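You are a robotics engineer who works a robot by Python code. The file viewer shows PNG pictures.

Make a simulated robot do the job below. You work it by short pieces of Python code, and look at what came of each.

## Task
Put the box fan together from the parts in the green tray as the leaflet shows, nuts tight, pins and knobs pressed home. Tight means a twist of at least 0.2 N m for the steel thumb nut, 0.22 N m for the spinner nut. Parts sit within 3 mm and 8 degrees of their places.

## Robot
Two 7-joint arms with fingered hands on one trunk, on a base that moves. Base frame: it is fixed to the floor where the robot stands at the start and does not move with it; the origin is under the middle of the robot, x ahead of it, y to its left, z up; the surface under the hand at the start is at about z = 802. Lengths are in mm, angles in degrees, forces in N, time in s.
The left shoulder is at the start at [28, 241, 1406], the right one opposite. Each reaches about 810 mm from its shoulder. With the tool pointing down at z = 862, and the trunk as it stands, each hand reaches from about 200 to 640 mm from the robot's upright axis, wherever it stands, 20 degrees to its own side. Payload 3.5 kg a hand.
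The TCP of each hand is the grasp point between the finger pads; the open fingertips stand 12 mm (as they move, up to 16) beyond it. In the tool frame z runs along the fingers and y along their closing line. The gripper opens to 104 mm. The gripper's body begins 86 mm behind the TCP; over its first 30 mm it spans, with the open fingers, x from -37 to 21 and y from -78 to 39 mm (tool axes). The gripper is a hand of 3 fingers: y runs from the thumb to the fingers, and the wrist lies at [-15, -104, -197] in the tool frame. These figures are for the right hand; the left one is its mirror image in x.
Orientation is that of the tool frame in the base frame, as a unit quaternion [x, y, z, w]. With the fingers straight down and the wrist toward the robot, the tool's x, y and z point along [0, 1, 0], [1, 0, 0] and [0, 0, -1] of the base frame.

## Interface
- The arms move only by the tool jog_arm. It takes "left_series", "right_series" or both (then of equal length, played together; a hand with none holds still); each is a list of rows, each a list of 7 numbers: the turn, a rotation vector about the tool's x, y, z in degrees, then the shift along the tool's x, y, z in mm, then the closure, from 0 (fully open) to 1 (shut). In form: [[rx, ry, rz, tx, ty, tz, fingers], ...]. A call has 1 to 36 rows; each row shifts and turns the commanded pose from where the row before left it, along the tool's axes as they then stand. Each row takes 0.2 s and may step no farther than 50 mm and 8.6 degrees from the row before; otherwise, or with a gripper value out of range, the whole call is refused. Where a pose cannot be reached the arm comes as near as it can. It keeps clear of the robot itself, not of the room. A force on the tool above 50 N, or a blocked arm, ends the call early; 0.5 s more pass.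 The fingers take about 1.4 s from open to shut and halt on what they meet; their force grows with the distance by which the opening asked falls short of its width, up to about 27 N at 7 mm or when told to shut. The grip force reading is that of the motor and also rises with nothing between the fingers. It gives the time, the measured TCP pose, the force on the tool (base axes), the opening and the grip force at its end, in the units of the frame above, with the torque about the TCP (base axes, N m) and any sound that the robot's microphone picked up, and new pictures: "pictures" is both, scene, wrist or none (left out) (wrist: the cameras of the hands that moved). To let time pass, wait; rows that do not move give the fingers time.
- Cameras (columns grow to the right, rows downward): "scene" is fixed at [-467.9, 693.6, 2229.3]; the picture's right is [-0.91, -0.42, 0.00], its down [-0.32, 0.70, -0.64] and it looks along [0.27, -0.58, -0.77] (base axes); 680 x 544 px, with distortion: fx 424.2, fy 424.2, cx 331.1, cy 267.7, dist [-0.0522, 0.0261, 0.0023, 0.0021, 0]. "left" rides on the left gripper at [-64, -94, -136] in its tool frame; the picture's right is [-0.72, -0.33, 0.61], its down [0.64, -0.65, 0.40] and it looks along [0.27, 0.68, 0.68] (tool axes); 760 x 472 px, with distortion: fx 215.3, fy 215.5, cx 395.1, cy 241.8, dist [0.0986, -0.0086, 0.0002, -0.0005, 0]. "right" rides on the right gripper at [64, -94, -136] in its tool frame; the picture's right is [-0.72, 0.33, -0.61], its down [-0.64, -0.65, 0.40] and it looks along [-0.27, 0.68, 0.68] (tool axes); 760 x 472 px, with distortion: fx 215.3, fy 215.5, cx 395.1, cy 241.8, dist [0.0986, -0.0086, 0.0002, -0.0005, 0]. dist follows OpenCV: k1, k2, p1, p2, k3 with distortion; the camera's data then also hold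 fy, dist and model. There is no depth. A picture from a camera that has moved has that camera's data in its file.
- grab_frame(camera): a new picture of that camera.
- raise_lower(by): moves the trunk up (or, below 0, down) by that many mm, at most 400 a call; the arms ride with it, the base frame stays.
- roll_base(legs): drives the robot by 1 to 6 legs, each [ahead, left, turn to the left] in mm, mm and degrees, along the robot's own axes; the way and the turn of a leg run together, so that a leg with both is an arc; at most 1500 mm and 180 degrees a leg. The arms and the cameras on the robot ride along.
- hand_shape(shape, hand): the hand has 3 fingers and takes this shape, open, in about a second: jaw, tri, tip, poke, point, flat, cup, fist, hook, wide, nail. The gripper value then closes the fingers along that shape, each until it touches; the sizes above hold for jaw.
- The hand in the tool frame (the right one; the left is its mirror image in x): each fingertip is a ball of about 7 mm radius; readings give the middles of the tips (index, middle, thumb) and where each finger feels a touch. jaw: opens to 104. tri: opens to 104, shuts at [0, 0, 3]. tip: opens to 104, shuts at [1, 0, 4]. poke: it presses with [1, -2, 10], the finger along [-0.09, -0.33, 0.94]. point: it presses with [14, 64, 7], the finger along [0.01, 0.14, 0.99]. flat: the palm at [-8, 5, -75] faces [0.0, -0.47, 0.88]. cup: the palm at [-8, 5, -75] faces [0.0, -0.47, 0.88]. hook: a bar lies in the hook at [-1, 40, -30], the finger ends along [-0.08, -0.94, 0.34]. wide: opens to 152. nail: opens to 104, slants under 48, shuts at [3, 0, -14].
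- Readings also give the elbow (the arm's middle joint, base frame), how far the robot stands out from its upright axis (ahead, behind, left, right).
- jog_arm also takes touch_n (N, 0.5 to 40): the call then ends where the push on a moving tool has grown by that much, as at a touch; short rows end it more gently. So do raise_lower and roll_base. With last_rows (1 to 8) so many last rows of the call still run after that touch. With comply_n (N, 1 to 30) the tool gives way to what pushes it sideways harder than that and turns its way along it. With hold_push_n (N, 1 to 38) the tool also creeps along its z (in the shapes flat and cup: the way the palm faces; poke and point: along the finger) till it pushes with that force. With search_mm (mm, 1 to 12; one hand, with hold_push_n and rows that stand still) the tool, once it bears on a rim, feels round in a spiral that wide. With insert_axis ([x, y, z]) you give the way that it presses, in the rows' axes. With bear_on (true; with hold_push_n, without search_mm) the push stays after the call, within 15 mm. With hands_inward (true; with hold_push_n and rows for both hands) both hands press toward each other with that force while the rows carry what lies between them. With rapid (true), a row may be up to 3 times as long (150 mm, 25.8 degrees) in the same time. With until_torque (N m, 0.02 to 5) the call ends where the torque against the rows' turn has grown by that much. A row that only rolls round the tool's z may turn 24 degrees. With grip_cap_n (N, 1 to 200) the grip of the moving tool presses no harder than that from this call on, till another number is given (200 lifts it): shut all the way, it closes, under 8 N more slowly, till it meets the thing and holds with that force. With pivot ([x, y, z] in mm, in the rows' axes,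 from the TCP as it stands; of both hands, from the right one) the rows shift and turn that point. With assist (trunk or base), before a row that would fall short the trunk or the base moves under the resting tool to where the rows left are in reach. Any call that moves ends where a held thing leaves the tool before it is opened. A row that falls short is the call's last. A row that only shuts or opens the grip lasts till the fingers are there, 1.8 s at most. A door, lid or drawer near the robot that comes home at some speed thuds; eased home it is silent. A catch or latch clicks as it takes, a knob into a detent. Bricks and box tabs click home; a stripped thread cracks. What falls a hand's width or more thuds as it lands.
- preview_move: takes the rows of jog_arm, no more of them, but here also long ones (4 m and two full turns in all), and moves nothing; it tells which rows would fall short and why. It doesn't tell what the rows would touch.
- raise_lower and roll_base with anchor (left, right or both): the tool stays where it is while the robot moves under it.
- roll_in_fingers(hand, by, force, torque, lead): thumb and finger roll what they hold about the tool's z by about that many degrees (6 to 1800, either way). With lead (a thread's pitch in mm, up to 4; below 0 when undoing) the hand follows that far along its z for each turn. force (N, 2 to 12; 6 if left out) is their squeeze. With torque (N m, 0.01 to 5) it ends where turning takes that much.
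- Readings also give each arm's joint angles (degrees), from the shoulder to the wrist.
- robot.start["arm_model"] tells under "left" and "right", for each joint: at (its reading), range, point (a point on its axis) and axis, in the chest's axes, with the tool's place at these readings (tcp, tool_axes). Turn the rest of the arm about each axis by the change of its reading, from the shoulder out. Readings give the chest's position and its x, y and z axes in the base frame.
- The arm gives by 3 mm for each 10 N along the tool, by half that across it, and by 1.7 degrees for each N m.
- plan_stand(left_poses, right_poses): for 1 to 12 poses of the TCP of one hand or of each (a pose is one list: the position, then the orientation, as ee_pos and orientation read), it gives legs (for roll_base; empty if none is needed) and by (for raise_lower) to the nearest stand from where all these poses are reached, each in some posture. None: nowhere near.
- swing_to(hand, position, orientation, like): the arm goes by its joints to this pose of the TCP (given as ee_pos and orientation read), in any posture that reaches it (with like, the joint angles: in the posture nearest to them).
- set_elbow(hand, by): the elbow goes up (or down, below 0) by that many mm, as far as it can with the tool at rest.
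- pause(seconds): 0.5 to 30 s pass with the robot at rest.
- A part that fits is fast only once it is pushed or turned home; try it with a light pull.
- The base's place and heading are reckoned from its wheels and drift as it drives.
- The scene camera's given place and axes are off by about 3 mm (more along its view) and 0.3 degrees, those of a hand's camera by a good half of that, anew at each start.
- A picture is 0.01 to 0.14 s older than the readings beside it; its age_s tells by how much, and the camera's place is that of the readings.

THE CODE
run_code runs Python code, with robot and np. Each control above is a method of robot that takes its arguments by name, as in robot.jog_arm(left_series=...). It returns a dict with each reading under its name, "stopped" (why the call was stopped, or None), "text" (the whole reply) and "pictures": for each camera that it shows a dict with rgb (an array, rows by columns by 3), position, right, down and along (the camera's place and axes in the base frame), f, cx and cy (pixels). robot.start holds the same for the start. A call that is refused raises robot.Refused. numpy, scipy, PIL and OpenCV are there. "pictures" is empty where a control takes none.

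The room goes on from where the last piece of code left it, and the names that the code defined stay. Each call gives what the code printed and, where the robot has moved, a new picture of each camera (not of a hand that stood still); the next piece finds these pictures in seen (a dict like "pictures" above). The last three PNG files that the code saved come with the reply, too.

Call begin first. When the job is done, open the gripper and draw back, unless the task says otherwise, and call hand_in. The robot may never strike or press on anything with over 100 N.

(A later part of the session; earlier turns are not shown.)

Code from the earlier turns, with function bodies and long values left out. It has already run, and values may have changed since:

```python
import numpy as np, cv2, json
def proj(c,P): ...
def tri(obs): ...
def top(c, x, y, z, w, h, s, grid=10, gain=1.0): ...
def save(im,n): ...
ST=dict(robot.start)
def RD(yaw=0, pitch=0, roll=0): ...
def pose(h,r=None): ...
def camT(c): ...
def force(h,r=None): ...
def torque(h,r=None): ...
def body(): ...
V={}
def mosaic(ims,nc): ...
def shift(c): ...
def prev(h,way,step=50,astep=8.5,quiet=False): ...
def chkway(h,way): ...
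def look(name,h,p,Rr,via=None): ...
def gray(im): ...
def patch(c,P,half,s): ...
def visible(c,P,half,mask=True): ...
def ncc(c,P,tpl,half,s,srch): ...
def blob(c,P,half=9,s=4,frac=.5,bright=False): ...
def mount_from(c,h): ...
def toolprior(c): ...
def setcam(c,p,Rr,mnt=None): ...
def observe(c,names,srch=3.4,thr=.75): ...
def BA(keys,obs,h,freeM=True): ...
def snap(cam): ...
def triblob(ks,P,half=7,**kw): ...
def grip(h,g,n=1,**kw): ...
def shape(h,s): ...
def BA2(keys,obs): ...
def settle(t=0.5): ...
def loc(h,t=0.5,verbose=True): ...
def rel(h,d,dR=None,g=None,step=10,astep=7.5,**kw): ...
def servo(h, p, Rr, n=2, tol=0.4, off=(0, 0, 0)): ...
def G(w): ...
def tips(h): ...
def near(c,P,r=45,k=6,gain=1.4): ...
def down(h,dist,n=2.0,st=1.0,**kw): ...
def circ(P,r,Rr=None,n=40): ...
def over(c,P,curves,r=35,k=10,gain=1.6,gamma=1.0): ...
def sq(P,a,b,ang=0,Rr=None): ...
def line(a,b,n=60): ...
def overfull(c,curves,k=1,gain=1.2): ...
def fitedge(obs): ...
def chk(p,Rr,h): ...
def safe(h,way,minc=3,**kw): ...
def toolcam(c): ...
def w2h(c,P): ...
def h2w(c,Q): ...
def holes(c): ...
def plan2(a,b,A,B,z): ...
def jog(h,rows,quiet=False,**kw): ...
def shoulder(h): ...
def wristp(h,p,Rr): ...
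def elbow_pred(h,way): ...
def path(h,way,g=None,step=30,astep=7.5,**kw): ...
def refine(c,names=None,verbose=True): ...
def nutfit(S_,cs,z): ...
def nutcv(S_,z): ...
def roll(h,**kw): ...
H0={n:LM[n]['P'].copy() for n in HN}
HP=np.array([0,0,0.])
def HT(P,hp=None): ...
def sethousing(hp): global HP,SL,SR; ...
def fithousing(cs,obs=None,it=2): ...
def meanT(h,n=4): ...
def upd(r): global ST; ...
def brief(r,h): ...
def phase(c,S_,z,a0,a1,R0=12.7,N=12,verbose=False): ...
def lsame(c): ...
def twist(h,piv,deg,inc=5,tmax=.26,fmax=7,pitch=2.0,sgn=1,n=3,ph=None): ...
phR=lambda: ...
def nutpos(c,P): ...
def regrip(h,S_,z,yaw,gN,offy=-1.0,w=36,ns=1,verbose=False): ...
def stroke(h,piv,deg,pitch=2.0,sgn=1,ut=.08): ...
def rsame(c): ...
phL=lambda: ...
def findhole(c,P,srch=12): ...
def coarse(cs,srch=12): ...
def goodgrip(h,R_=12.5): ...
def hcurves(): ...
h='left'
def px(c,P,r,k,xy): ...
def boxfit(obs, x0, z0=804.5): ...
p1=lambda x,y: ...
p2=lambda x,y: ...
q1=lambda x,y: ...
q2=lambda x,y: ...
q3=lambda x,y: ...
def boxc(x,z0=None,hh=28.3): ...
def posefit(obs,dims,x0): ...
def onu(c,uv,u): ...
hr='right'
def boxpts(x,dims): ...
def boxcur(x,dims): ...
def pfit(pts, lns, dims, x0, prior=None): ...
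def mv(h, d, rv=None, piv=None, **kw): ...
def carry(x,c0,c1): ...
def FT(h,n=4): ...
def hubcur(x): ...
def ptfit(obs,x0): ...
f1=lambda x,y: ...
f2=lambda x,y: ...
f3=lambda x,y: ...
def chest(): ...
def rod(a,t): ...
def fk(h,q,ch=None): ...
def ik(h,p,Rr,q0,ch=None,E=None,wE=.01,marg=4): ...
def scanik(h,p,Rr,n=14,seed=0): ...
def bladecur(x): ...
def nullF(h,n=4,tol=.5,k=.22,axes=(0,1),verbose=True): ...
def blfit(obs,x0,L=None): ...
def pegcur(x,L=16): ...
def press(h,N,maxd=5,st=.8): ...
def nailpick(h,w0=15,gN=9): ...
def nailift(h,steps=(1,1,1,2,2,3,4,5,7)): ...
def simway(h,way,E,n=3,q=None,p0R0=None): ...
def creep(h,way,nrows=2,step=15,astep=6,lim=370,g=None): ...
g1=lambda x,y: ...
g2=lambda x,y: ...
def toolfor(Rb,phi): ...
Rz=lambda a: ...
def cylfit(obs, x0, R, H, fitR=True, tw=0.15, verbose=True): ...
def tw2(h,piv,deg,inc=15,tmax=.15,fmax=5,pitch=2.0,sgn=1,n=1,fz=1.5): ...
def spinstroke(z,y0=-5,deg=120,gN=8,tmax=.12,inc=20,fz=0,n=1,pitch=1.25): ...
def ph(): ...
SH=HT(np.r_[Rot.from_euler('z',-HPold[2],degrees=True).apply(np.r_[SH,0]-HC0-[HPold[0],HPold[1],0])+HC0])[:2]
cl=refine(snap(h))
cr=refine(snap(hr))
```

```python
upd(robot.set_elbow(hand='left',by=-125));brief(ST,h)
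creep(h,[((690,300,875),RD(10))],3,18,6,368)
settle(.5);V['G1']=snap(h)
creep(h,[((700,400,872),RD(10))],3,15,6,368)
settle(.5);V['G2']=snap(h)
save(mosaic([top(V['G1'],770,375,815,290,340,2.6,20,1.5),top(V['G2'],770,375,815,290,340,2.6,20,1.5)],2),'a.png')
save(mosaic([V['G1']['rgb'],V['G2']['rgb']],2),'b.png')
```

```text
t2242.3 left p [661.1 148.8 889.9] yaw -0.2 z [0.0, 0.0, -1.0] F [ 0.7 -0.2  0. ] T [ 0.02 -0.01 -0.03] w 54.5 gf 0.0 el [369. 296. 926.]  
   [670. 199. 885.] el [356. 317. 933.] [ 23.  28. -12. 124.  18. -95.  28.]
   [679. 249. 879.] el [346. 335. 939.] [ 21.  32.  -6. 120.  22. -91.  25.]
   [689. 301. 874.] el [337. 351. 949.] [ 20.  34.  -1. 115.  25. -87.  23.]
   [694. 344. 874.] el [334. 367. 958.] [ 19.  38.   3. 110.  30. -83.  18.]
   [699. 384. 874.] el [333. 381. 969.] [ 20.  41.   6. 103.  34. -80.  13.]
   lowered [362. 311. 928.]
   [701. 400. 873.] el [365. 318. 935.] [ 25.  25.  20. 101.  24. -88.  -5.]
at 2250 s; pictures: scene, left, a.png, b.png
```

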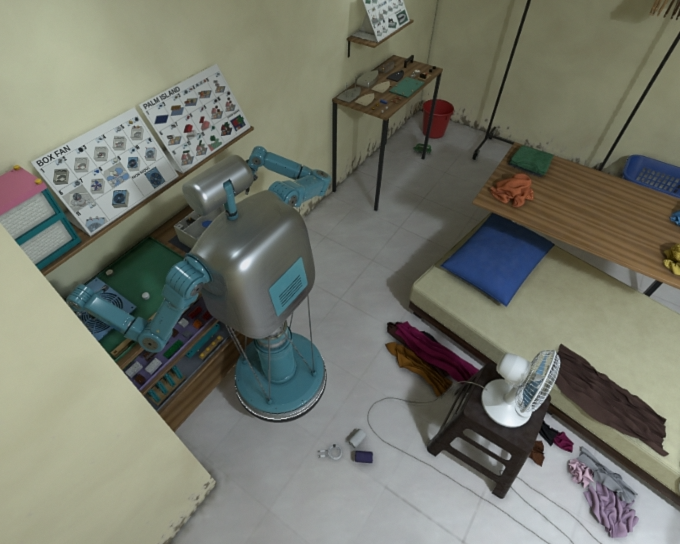

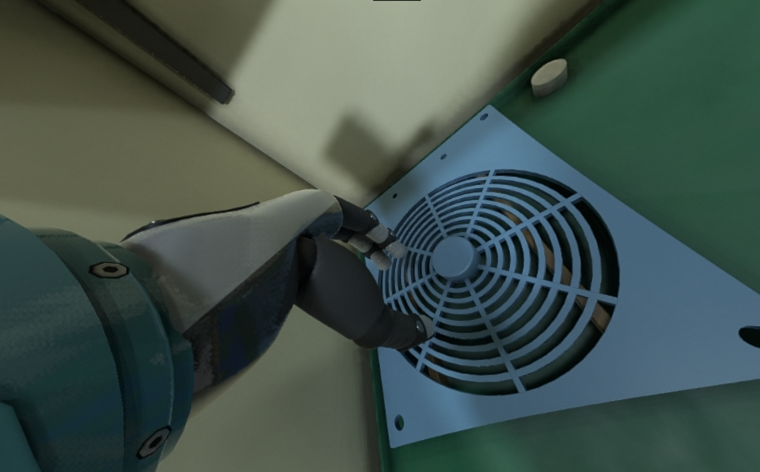

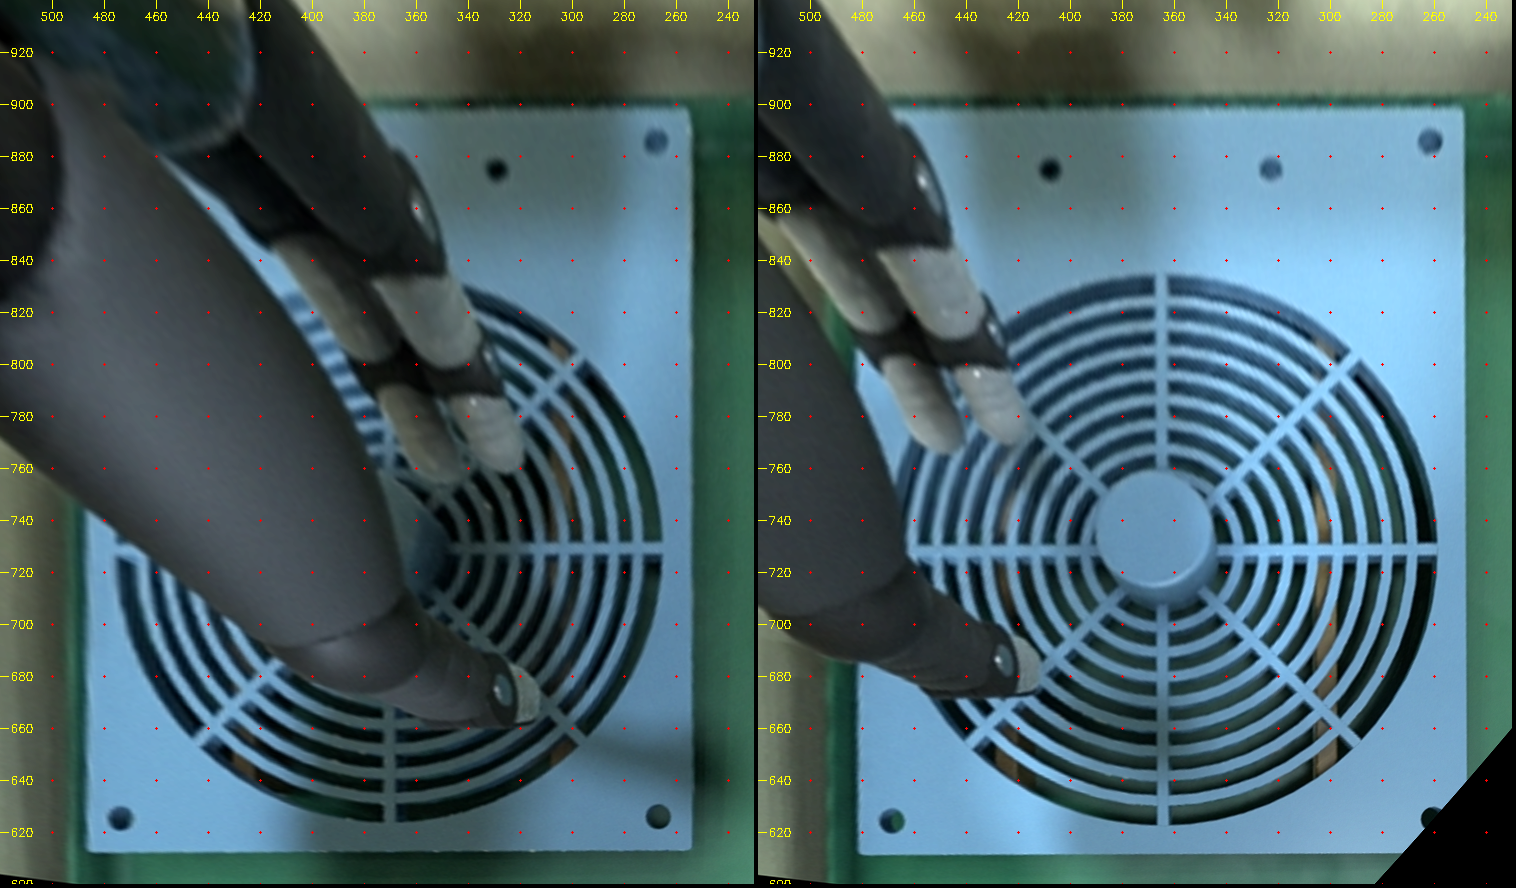

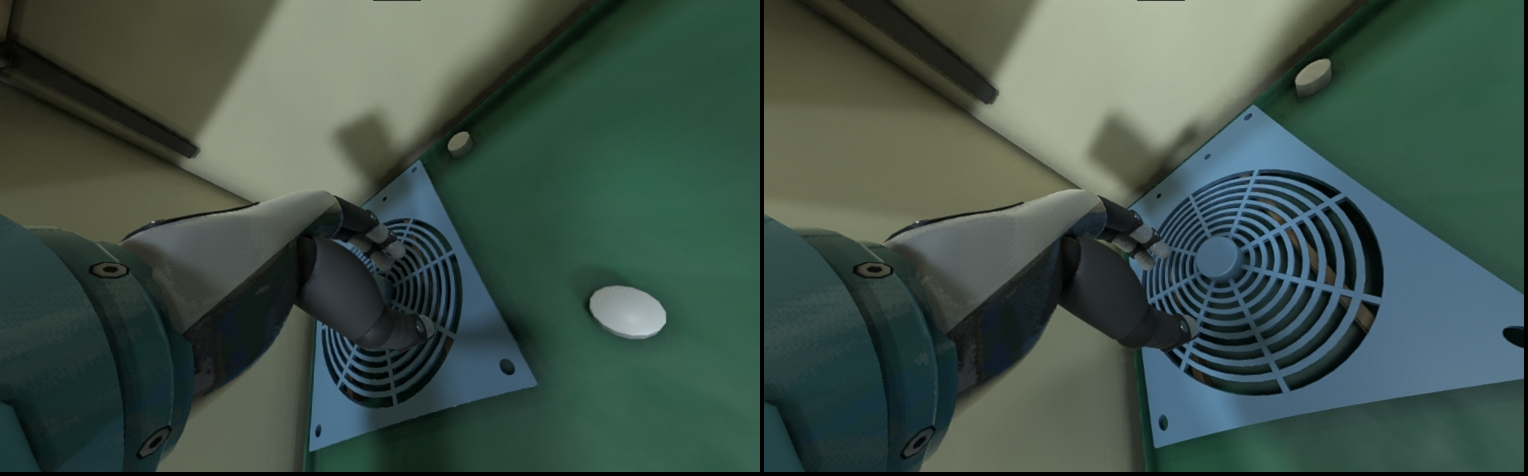

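```python
g1,g2=V['G1'],V['G2']
def T2(a,b,z=815): return tri([(g1,proj(g1,[*a,z])),(g2,proj(g2,[*b,z]))])
def pxy(x,y,off=0): return (770+170-(y+.5)/2.6,375+145-(x-off+.5)/2.6)
for n,a,b in [('BR',(656,142),(1430,142)),('shR',(497,170),(1271,169)),('FL',(120,818),(891,821)),('cFL',(87,851),(858,854)),('cBR',(691,108),(1464,108))]:
    print(n,T2(pxy(*a),pxy(*b,758)))
save(mosaic([top(g2,755,360,826,260,310,3.2,20,1.5)],1),'a.png')
save(over(g2,[722,363,835],[],40,11,1.5),'b.png')
print(H0,HP)
```

```text
BR (array([869.32, 264.83, 826.28]), [0.1, 0.2])
shR (array([859.01, 322.36, 826.55]), [0.2, 0.3])
FL (array([624.07, 461.23, 824.56]), [0.4, 0.5])
cFL (array([612.  , 473.21, 824.64]), [0.4, 0.5])
cBR (array([882.67, 252.26, 825.58]), [0.1, 0.2])
{'f0': array([ 667.63, -220.94,  804.77]), 'f1': array([ 599.63, -220.77,  804.64]), 'f2': array([ 655.5 , -192.86,  804.84]), 'f3': array([ 656.05, -249.07,  804.39]), 'f4': array([ 611.77, -192.76,  804.69]), 'f5': array([ 611.63, -248.9 ,  804.61]), 'f6': array([ 726.26, -221.19,  804.81]), 'f7': array([ 714.25, -174.7 ,  805.  ]), 'f8': array([ 679.59, -140.54,  805.22]), 'f9': array([ 587.21, -139.92,  804.93]), 'f10': array([ 552.84, -173.86,  804.76]), 'f11': array([ 540.56, -220.57,  804.64]), 'f12': array([ 552.8 , -267.26,  804.54]), 'f13': array([ 586.79, -301.75,  803.84]), 'f14': array([ 680.53, -301.85,  804.49]), 'f15': array([ 714.69, -267.76,  804.52]), 'FL': array([ 534.34, -123.21,  895.06]), 'FR': array([ 535.07, -320.08,  894.29]), 'BL': array([ 780.54, -122.25,  895.92]), 'BR': array([ 782.84, -319.04,  894.96])} [-30.58  -2.69  -0.78]
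at 2250 s; pictures: a.png, b.png
```

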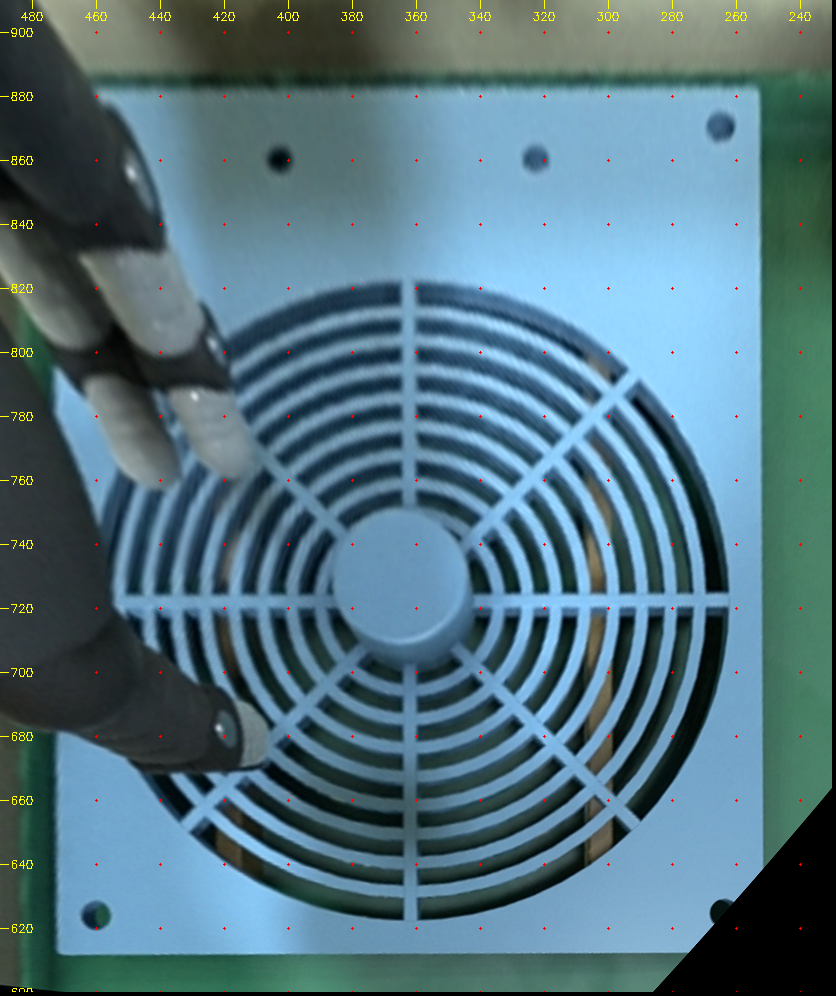

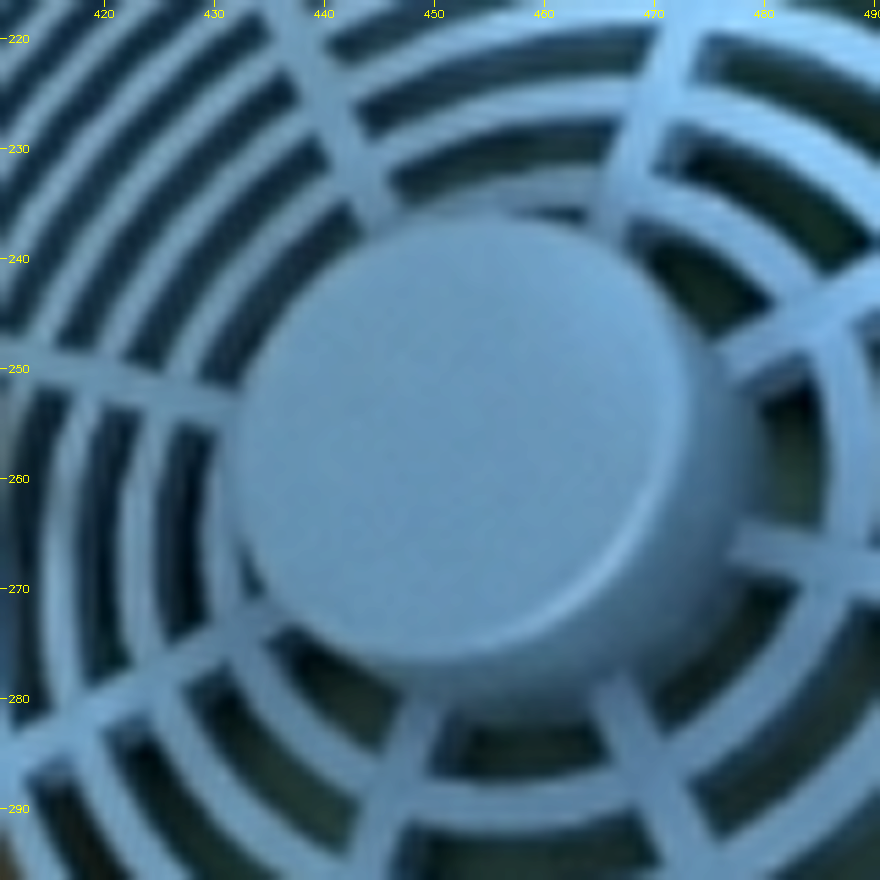

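```python
grip(h,G(56),1,quiet=True)
creep(h,[((722.5,362,866),RD(0))],3,12,5,375)
settle(.5);g3=V['G3']=snap(h);print(g3['tool'][0])
Q=np.array([722.5,362,838.5])
save(mosaic([over(g3,Q,[circ(Q,20),circ(Q-[0,0,13],20)],45,9,1.6),top(g3,722,362,825.5,100,100,8,10,1.6)],2),'a.png')
save(top(g3,755,360,825.5,260,310,3.2,20,1.5),'b.png')
```

```text
[716. 371. 867.] el [373. 315. 936.] [ 27.  24.  17.  99.  26. -87.  -9.]
   [722. 361. 866.] el [374. 312. 938.] [ 27.  24.  16.  98.  27. -86. -11.]
[721.03 361.19 866.29]
at 2253 s; pictures: scene, left, a.png, b.png
```

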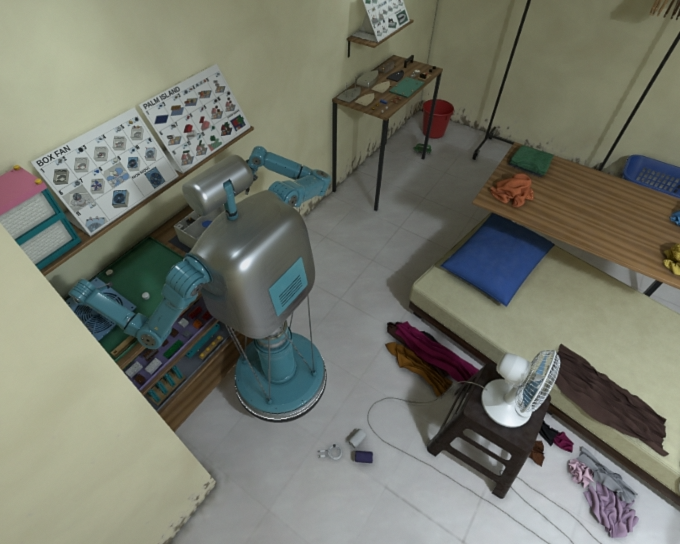

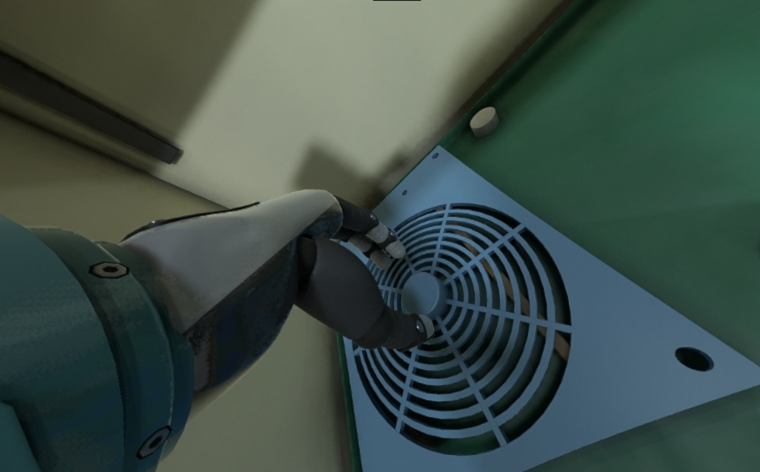

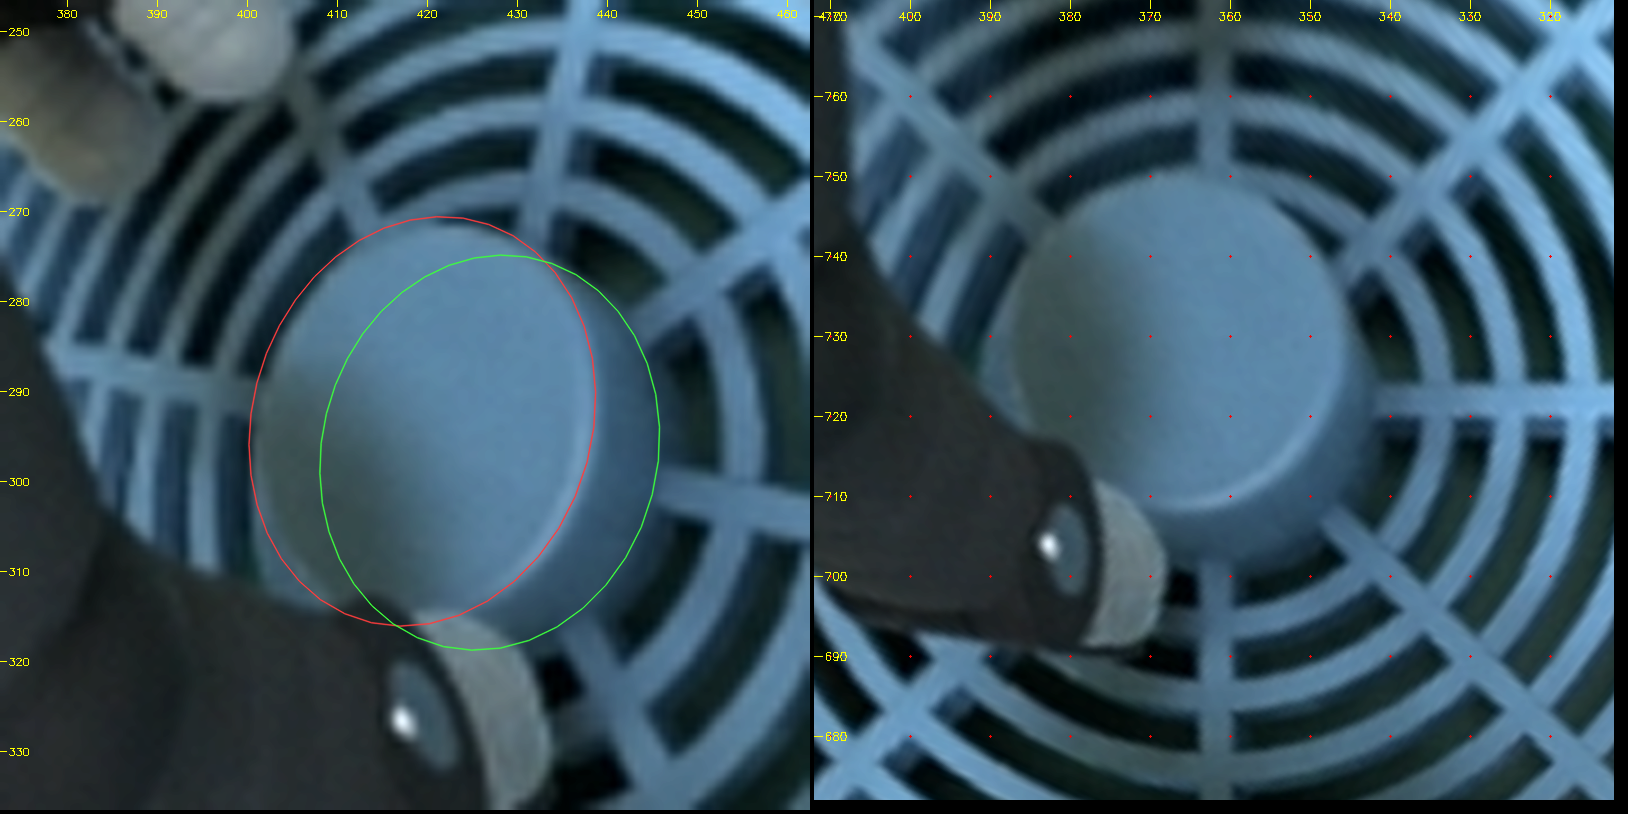

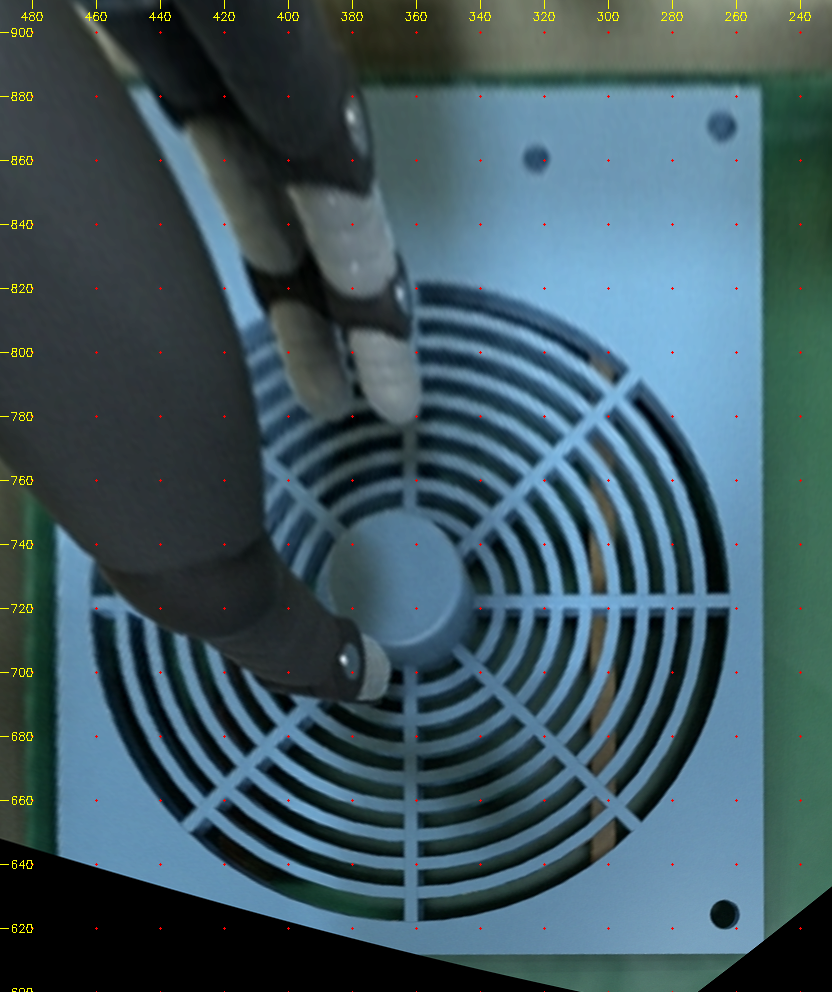

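```python
d=np.array([722.2-.3,362,846])-g3['tool'][0]
rel(h,d,step=5,quiet=True)
grip(h,G(47),1,quiet=True)
down(h,11,2.0,.8);tips(h)
print(meanT(h,2))
grip(h,1.0,3,grip_cap_n=7);tips(h)
print(meanT(h,2));brief(ST,h)
c=snap(h);save(over(c,Q,[circ(Q,20),circ(Q-[0,0,13],20)],45,9,1.6),'a.png')
```

```text
t2257.9 left p [722.4 363.  838.9] yaw 0.0 z [0.0, -0.003, -1.0] F [ 0.4 -0.6  0.7] T [-0.02  0.01  0.  ] w 47.5 gf 0.0 el [370. 307. 931.]  STOP:stopped in row 12 (left hand): the force on the tool changed by as much as was asked; the commanded pose now l
  tips [[-9.1, 30.1, 4.0], [8.8, 30.2, 4.2], [-0.3, -32.2, 3.0]]
(array([-0.28,  0.14,  0.25]), array([ 0.01, -0.01,  0.01]))
t2260.2 left p [722.2 363.1 838.8] yaw 0.0 z [-0.001, -0.002, -1.0] F [ 0.3 -0.   0.3] T [ 0.03 -0.03  0.  ] w 33.4 gf 7.1 el [370. 307. 931.] touch [[-6.9, 18.5, 4.6], [6.8, 16.3, 4.6], [-0.8, -19.9, 3.5]] 
  tips [[-8.6, 22.7, 3.7], [8.6, 22.5, 4.2], [0.3, -24.7, 2.7]]
(array([-0.4 ,  0.04, -0.21]), array([ 0.02,  0.03, -0.01]))
t2261.3 left p [722.4 363.1 838.8] yaw 0.0 z [0.0, -0.003, -1.0] F [-0.3 -0.1 -0.2] T [ 0.03 -0.03  0.  ] w 33.4 gf 6.7 el [370. 307. 931.] touch [[-7.1, 18.0, 3.9], [6.4, 17.0, 4.2], [-0.4, -20.6, 2.5]]
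at 2261 s; pictures: scene, left, a.png
```

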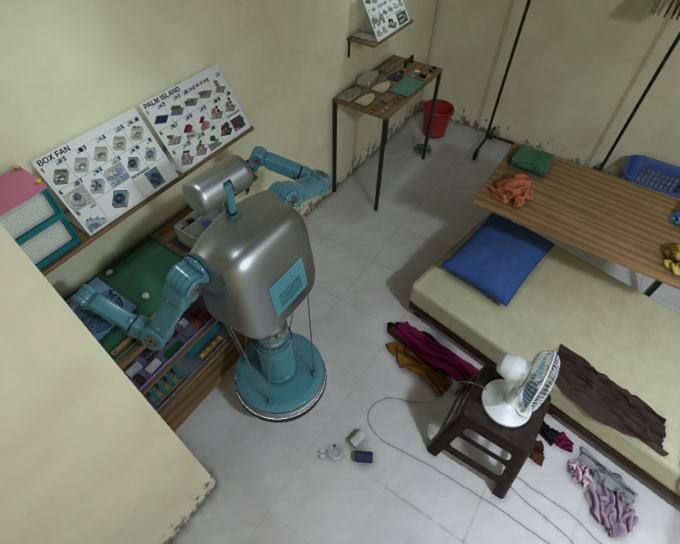

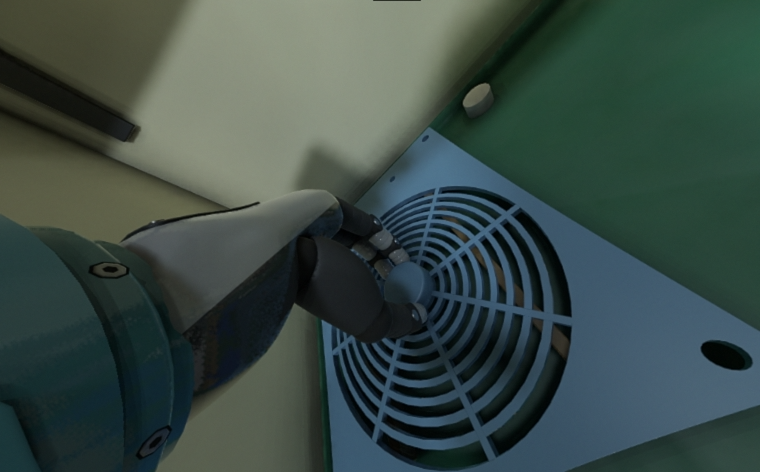

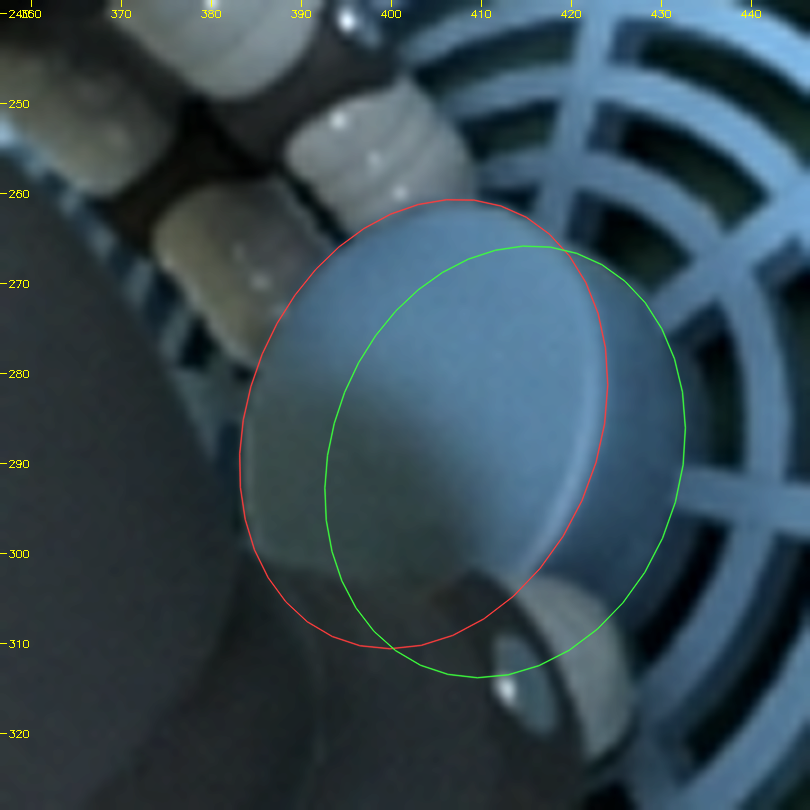

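```python
grip(h,G(44),1,quiet=True)
F=press(h,1.8,2.4,.4)
grip(h,1.0,3,grip_cap_n=7,quiet=True)
grip(h,1.0,3,grip_cap_n=15);tips(h)
print(meanT(h,2));gref=snap(h)
for dz in (1.5,1.5,2,3):
    rel(h,[0,0,dz],step=1,quiet=True);F,T=meanT(h,2);print(pose(h)[0].round(1),F.round(2),T.round(3),ST['left_grip_width'],ST['left_grip_force'],ST.get('left_touch'))
c=snap(h);V['G4']=c
def blend(a,b): 
    im=np.stack([gray(a['rgb']),gray(b['rgb']),gray(b['rgb'])],-1);return np.clip(im*1.6,0,255).astype(np.uint8)
save(cv2.resize(blend(gref,c)[100:472,300:760],None,fx=2.5,fy=2.5),'a.png')
```

```text
z 838.9 F [0.5 0.5 0.4] w 41.8
   z 838.7 F [-0.1  0.   2.3] w 42.3
t2266.3 left p [722.3 363.3 838.6] yaw 0.0 z [-0.001, -0.002, -1.0] F [-0.3  0.3  2.4] T [-0.01 -0.02 -0.01] w 32.5 gf 15.6 el [370. 307. 931.] touch [[-7.8, 18.6, 4.9], [5.3, 16.7, 4.2], [-0.6, -19.6, 3.5]] 
  tips [[-8.9, 22.7, 4.6], [7.5, 21.1, 3.5], [0.0, -25.2, 2.8]]
(array([-0.48,  0.97,  2.21]), array([ 0.  , -0.02, -0.01]))
[722.9 362.9 838.9] [ 0.06 -0.1  -1.34] [ 0.01 -0.    0.01] 32.3 15.2 [[-8.8, 18.4, 4.0], [6.2, 17.0, 4.5], [-1.0, -19.9, 3.2]]
[723.2 363.3 839.8] [-0.   -0.07 -1.45] [ 0.    0.04 -0.02] 32.2 15.4 [[-7.2, 17.4, 4.2], [5.4, 16.5, 4.6], [-1.0, -20.4, 2.5]]
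[722.7 363.1 841.8] [ 0.17 -0.21 -1.65] [-0.01  0.04 -0.01] 30.7 14.7 [[-7.4, 18.7, 4.2], [6.1, 16.7, 3.9], [-1.2, -19.9, 3.5]]
[723.3 364.2 844.3] [ 0.07  0.12 -1.52] [ 0.02  0.04 -0.01] 30.7 14.8 [[-7.3, 18.7, 4.4], [5.6, 17.0, 4.1], [-0.9, -19.9, 3.7]]
at 2275 s; pictures: scene, left, a.png
```

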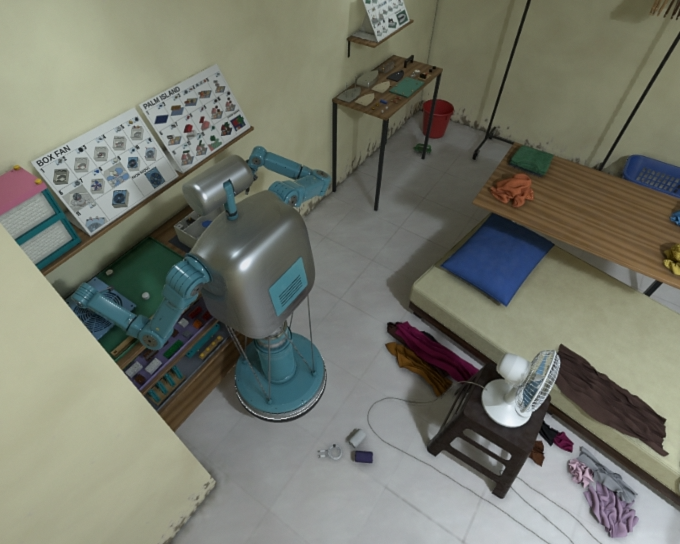

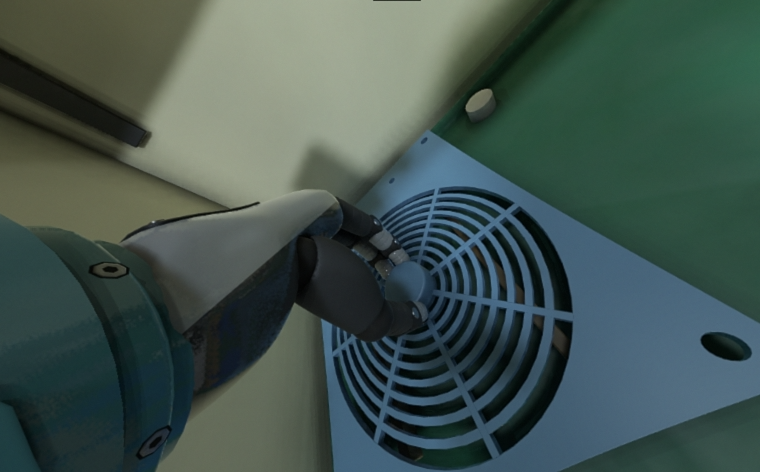

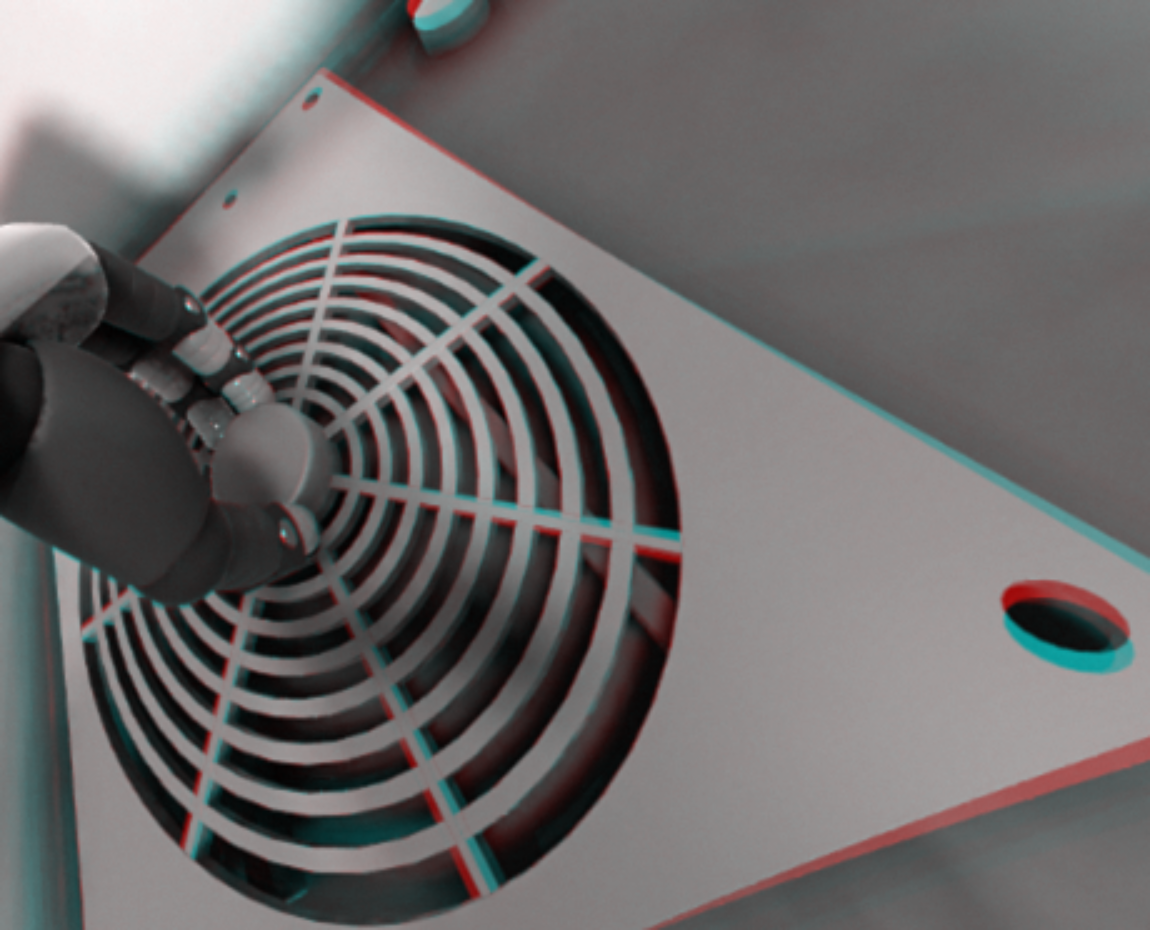

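```python
rel(h,[-6,-6,10],step=2,quiet=True);settle(1);c4=snap(h);brief(ST,h)
settle(8);c5=snap(h);brief(ST,h);tips(h)
save(cv2.resize(blend(c4,c5)[100:472,300:760],None,fx=2.5,fy=2.5),'a.png')
save(cv2.resize(blend(gref,c5)[100:472,300:760],None,fx=2.5,fy=2.5),'b.png')
```

```text
t2277.2 left p [717.3 357.4 854.7] yaw 0.0 z [-0.001, -0.002, -1.0] F [ 0.2  0.2 -1.2] T [-0.01  0.03 -0.02] w 30.8 gf 14.7 el [371. 312. 933.] touch [[-7.5, 19.2, 3.8], [6.7, 16.9, 4.0], [-1.3, -19.6, 3.6]] 
t2285.2 left p [717.2 357.4 854.6] yaw 0.0 z [-0.001, -0.002, -1.0] F [-0.  -0.  -1.5] T [-0.02 -0.   -0.02] w 31.4 gf 14.8 el [371. 312. 933.] touch [[-8.0, 17.4, 3.9], [6.4, 17.2, 4.2], [-1.0, -20.0, 2.5]] 
  tips [[-8.9, 22.2, 3.6], [9.2, 21.4, 3.1], [0.0, -26.2, 3.7]]
at 2285 s; pictures: scene, left, a.png, b.png
```

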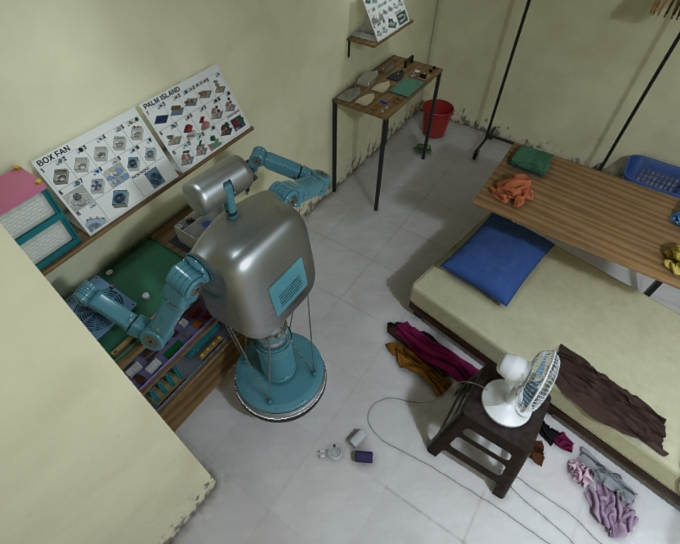

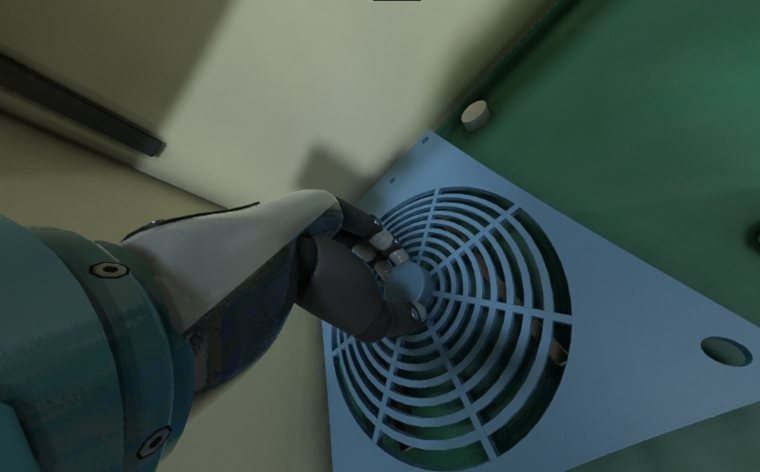

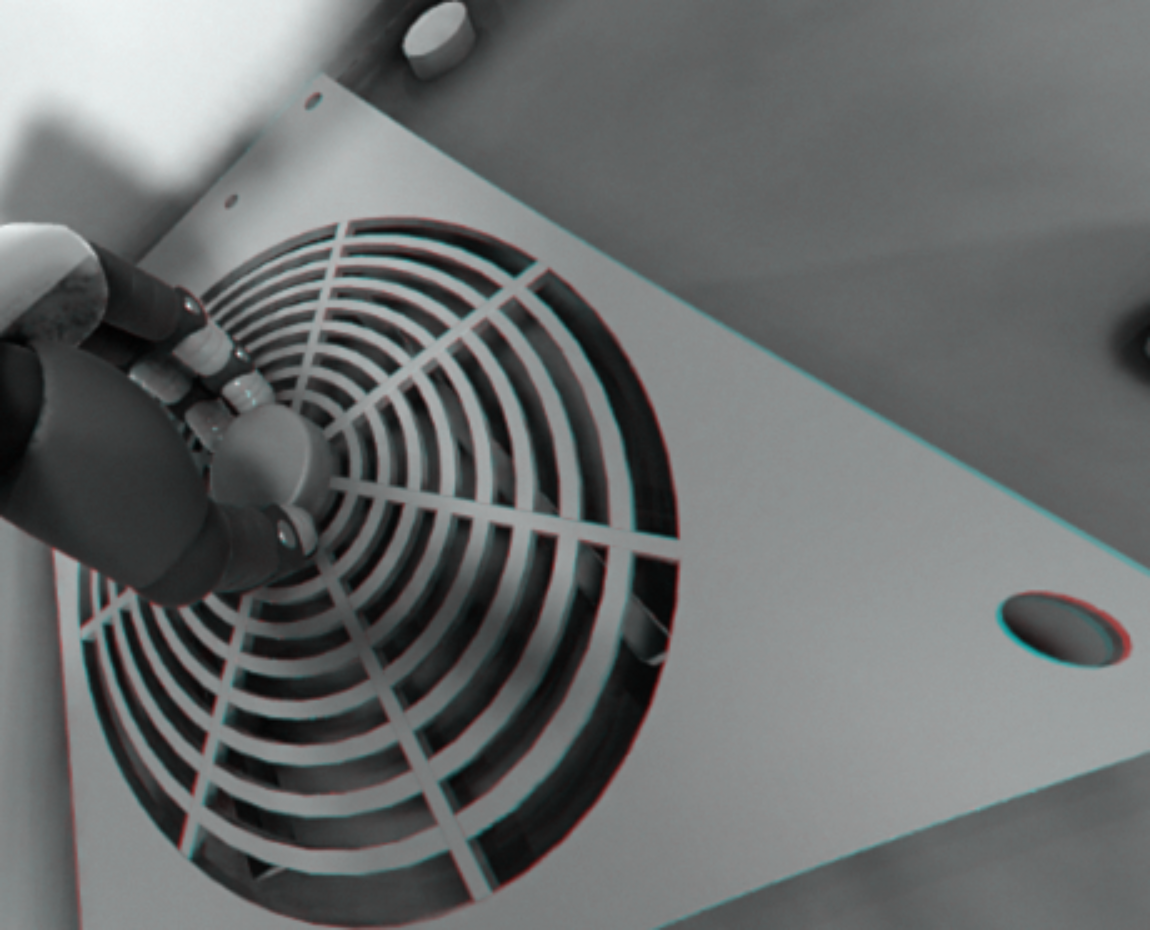

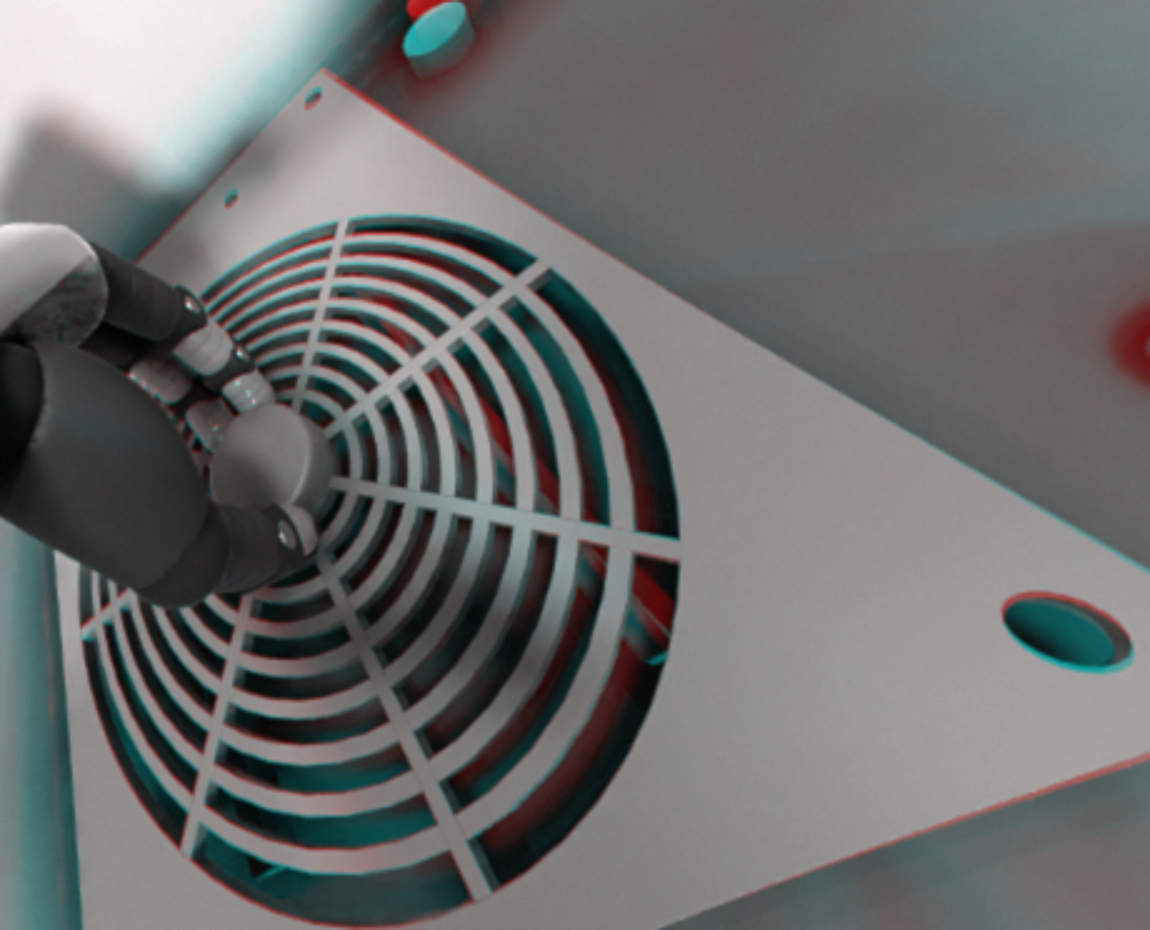

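```python
way=[((690,300,875),RD(0)),((645,170,905),RD(0)),((625,70,946),RD(0)),((605,-80,946),RD(-1)),((602,-224,944),RD(-1))]
print(chkway(h,way),prev(h,way))
creep(h,way[:3],8,11,5,378);brief(ST,h)
c6=snap(h);save(cv2.resize(blend(gref,c6)[100:472,300:760],None,fx=2.,fy=2.),'b.png')
```

```text
75.47416654674659 True
   [685. 290. 877.] el [353. 286. 913.] [ 21.  19.  11. 115.  22. -93.  -2.]
   [658. 209. 896.] el [345. 253. 904.] [  20.   13.    1.  127.   13. -102.    7.]
   [636. 130. 920.] el [371. 233. 908.] [  24.   11.  -15.  134.    6. -110.   20.]
   [623.  70. 944.] el [436. 287. 964.] [  43.   24.  -41.  134.   18. -115.   52.]
t2293.6 left p [623.3  69.5 944.3] yaw -0.4 z [0.001, 0.004, -1.0] F [ 0.  -0.7 -2. ] T [-0.03  0.04  0.  ] w 30.8 gf 15.3 el [436. 287. 964.] touch [[-7.5, 18.0, 3.2], [6.1, 17.0, 3.9], [-1.7, -19.2, 2.5]]
at 2294 s; pictures: scene, left, b.png
```

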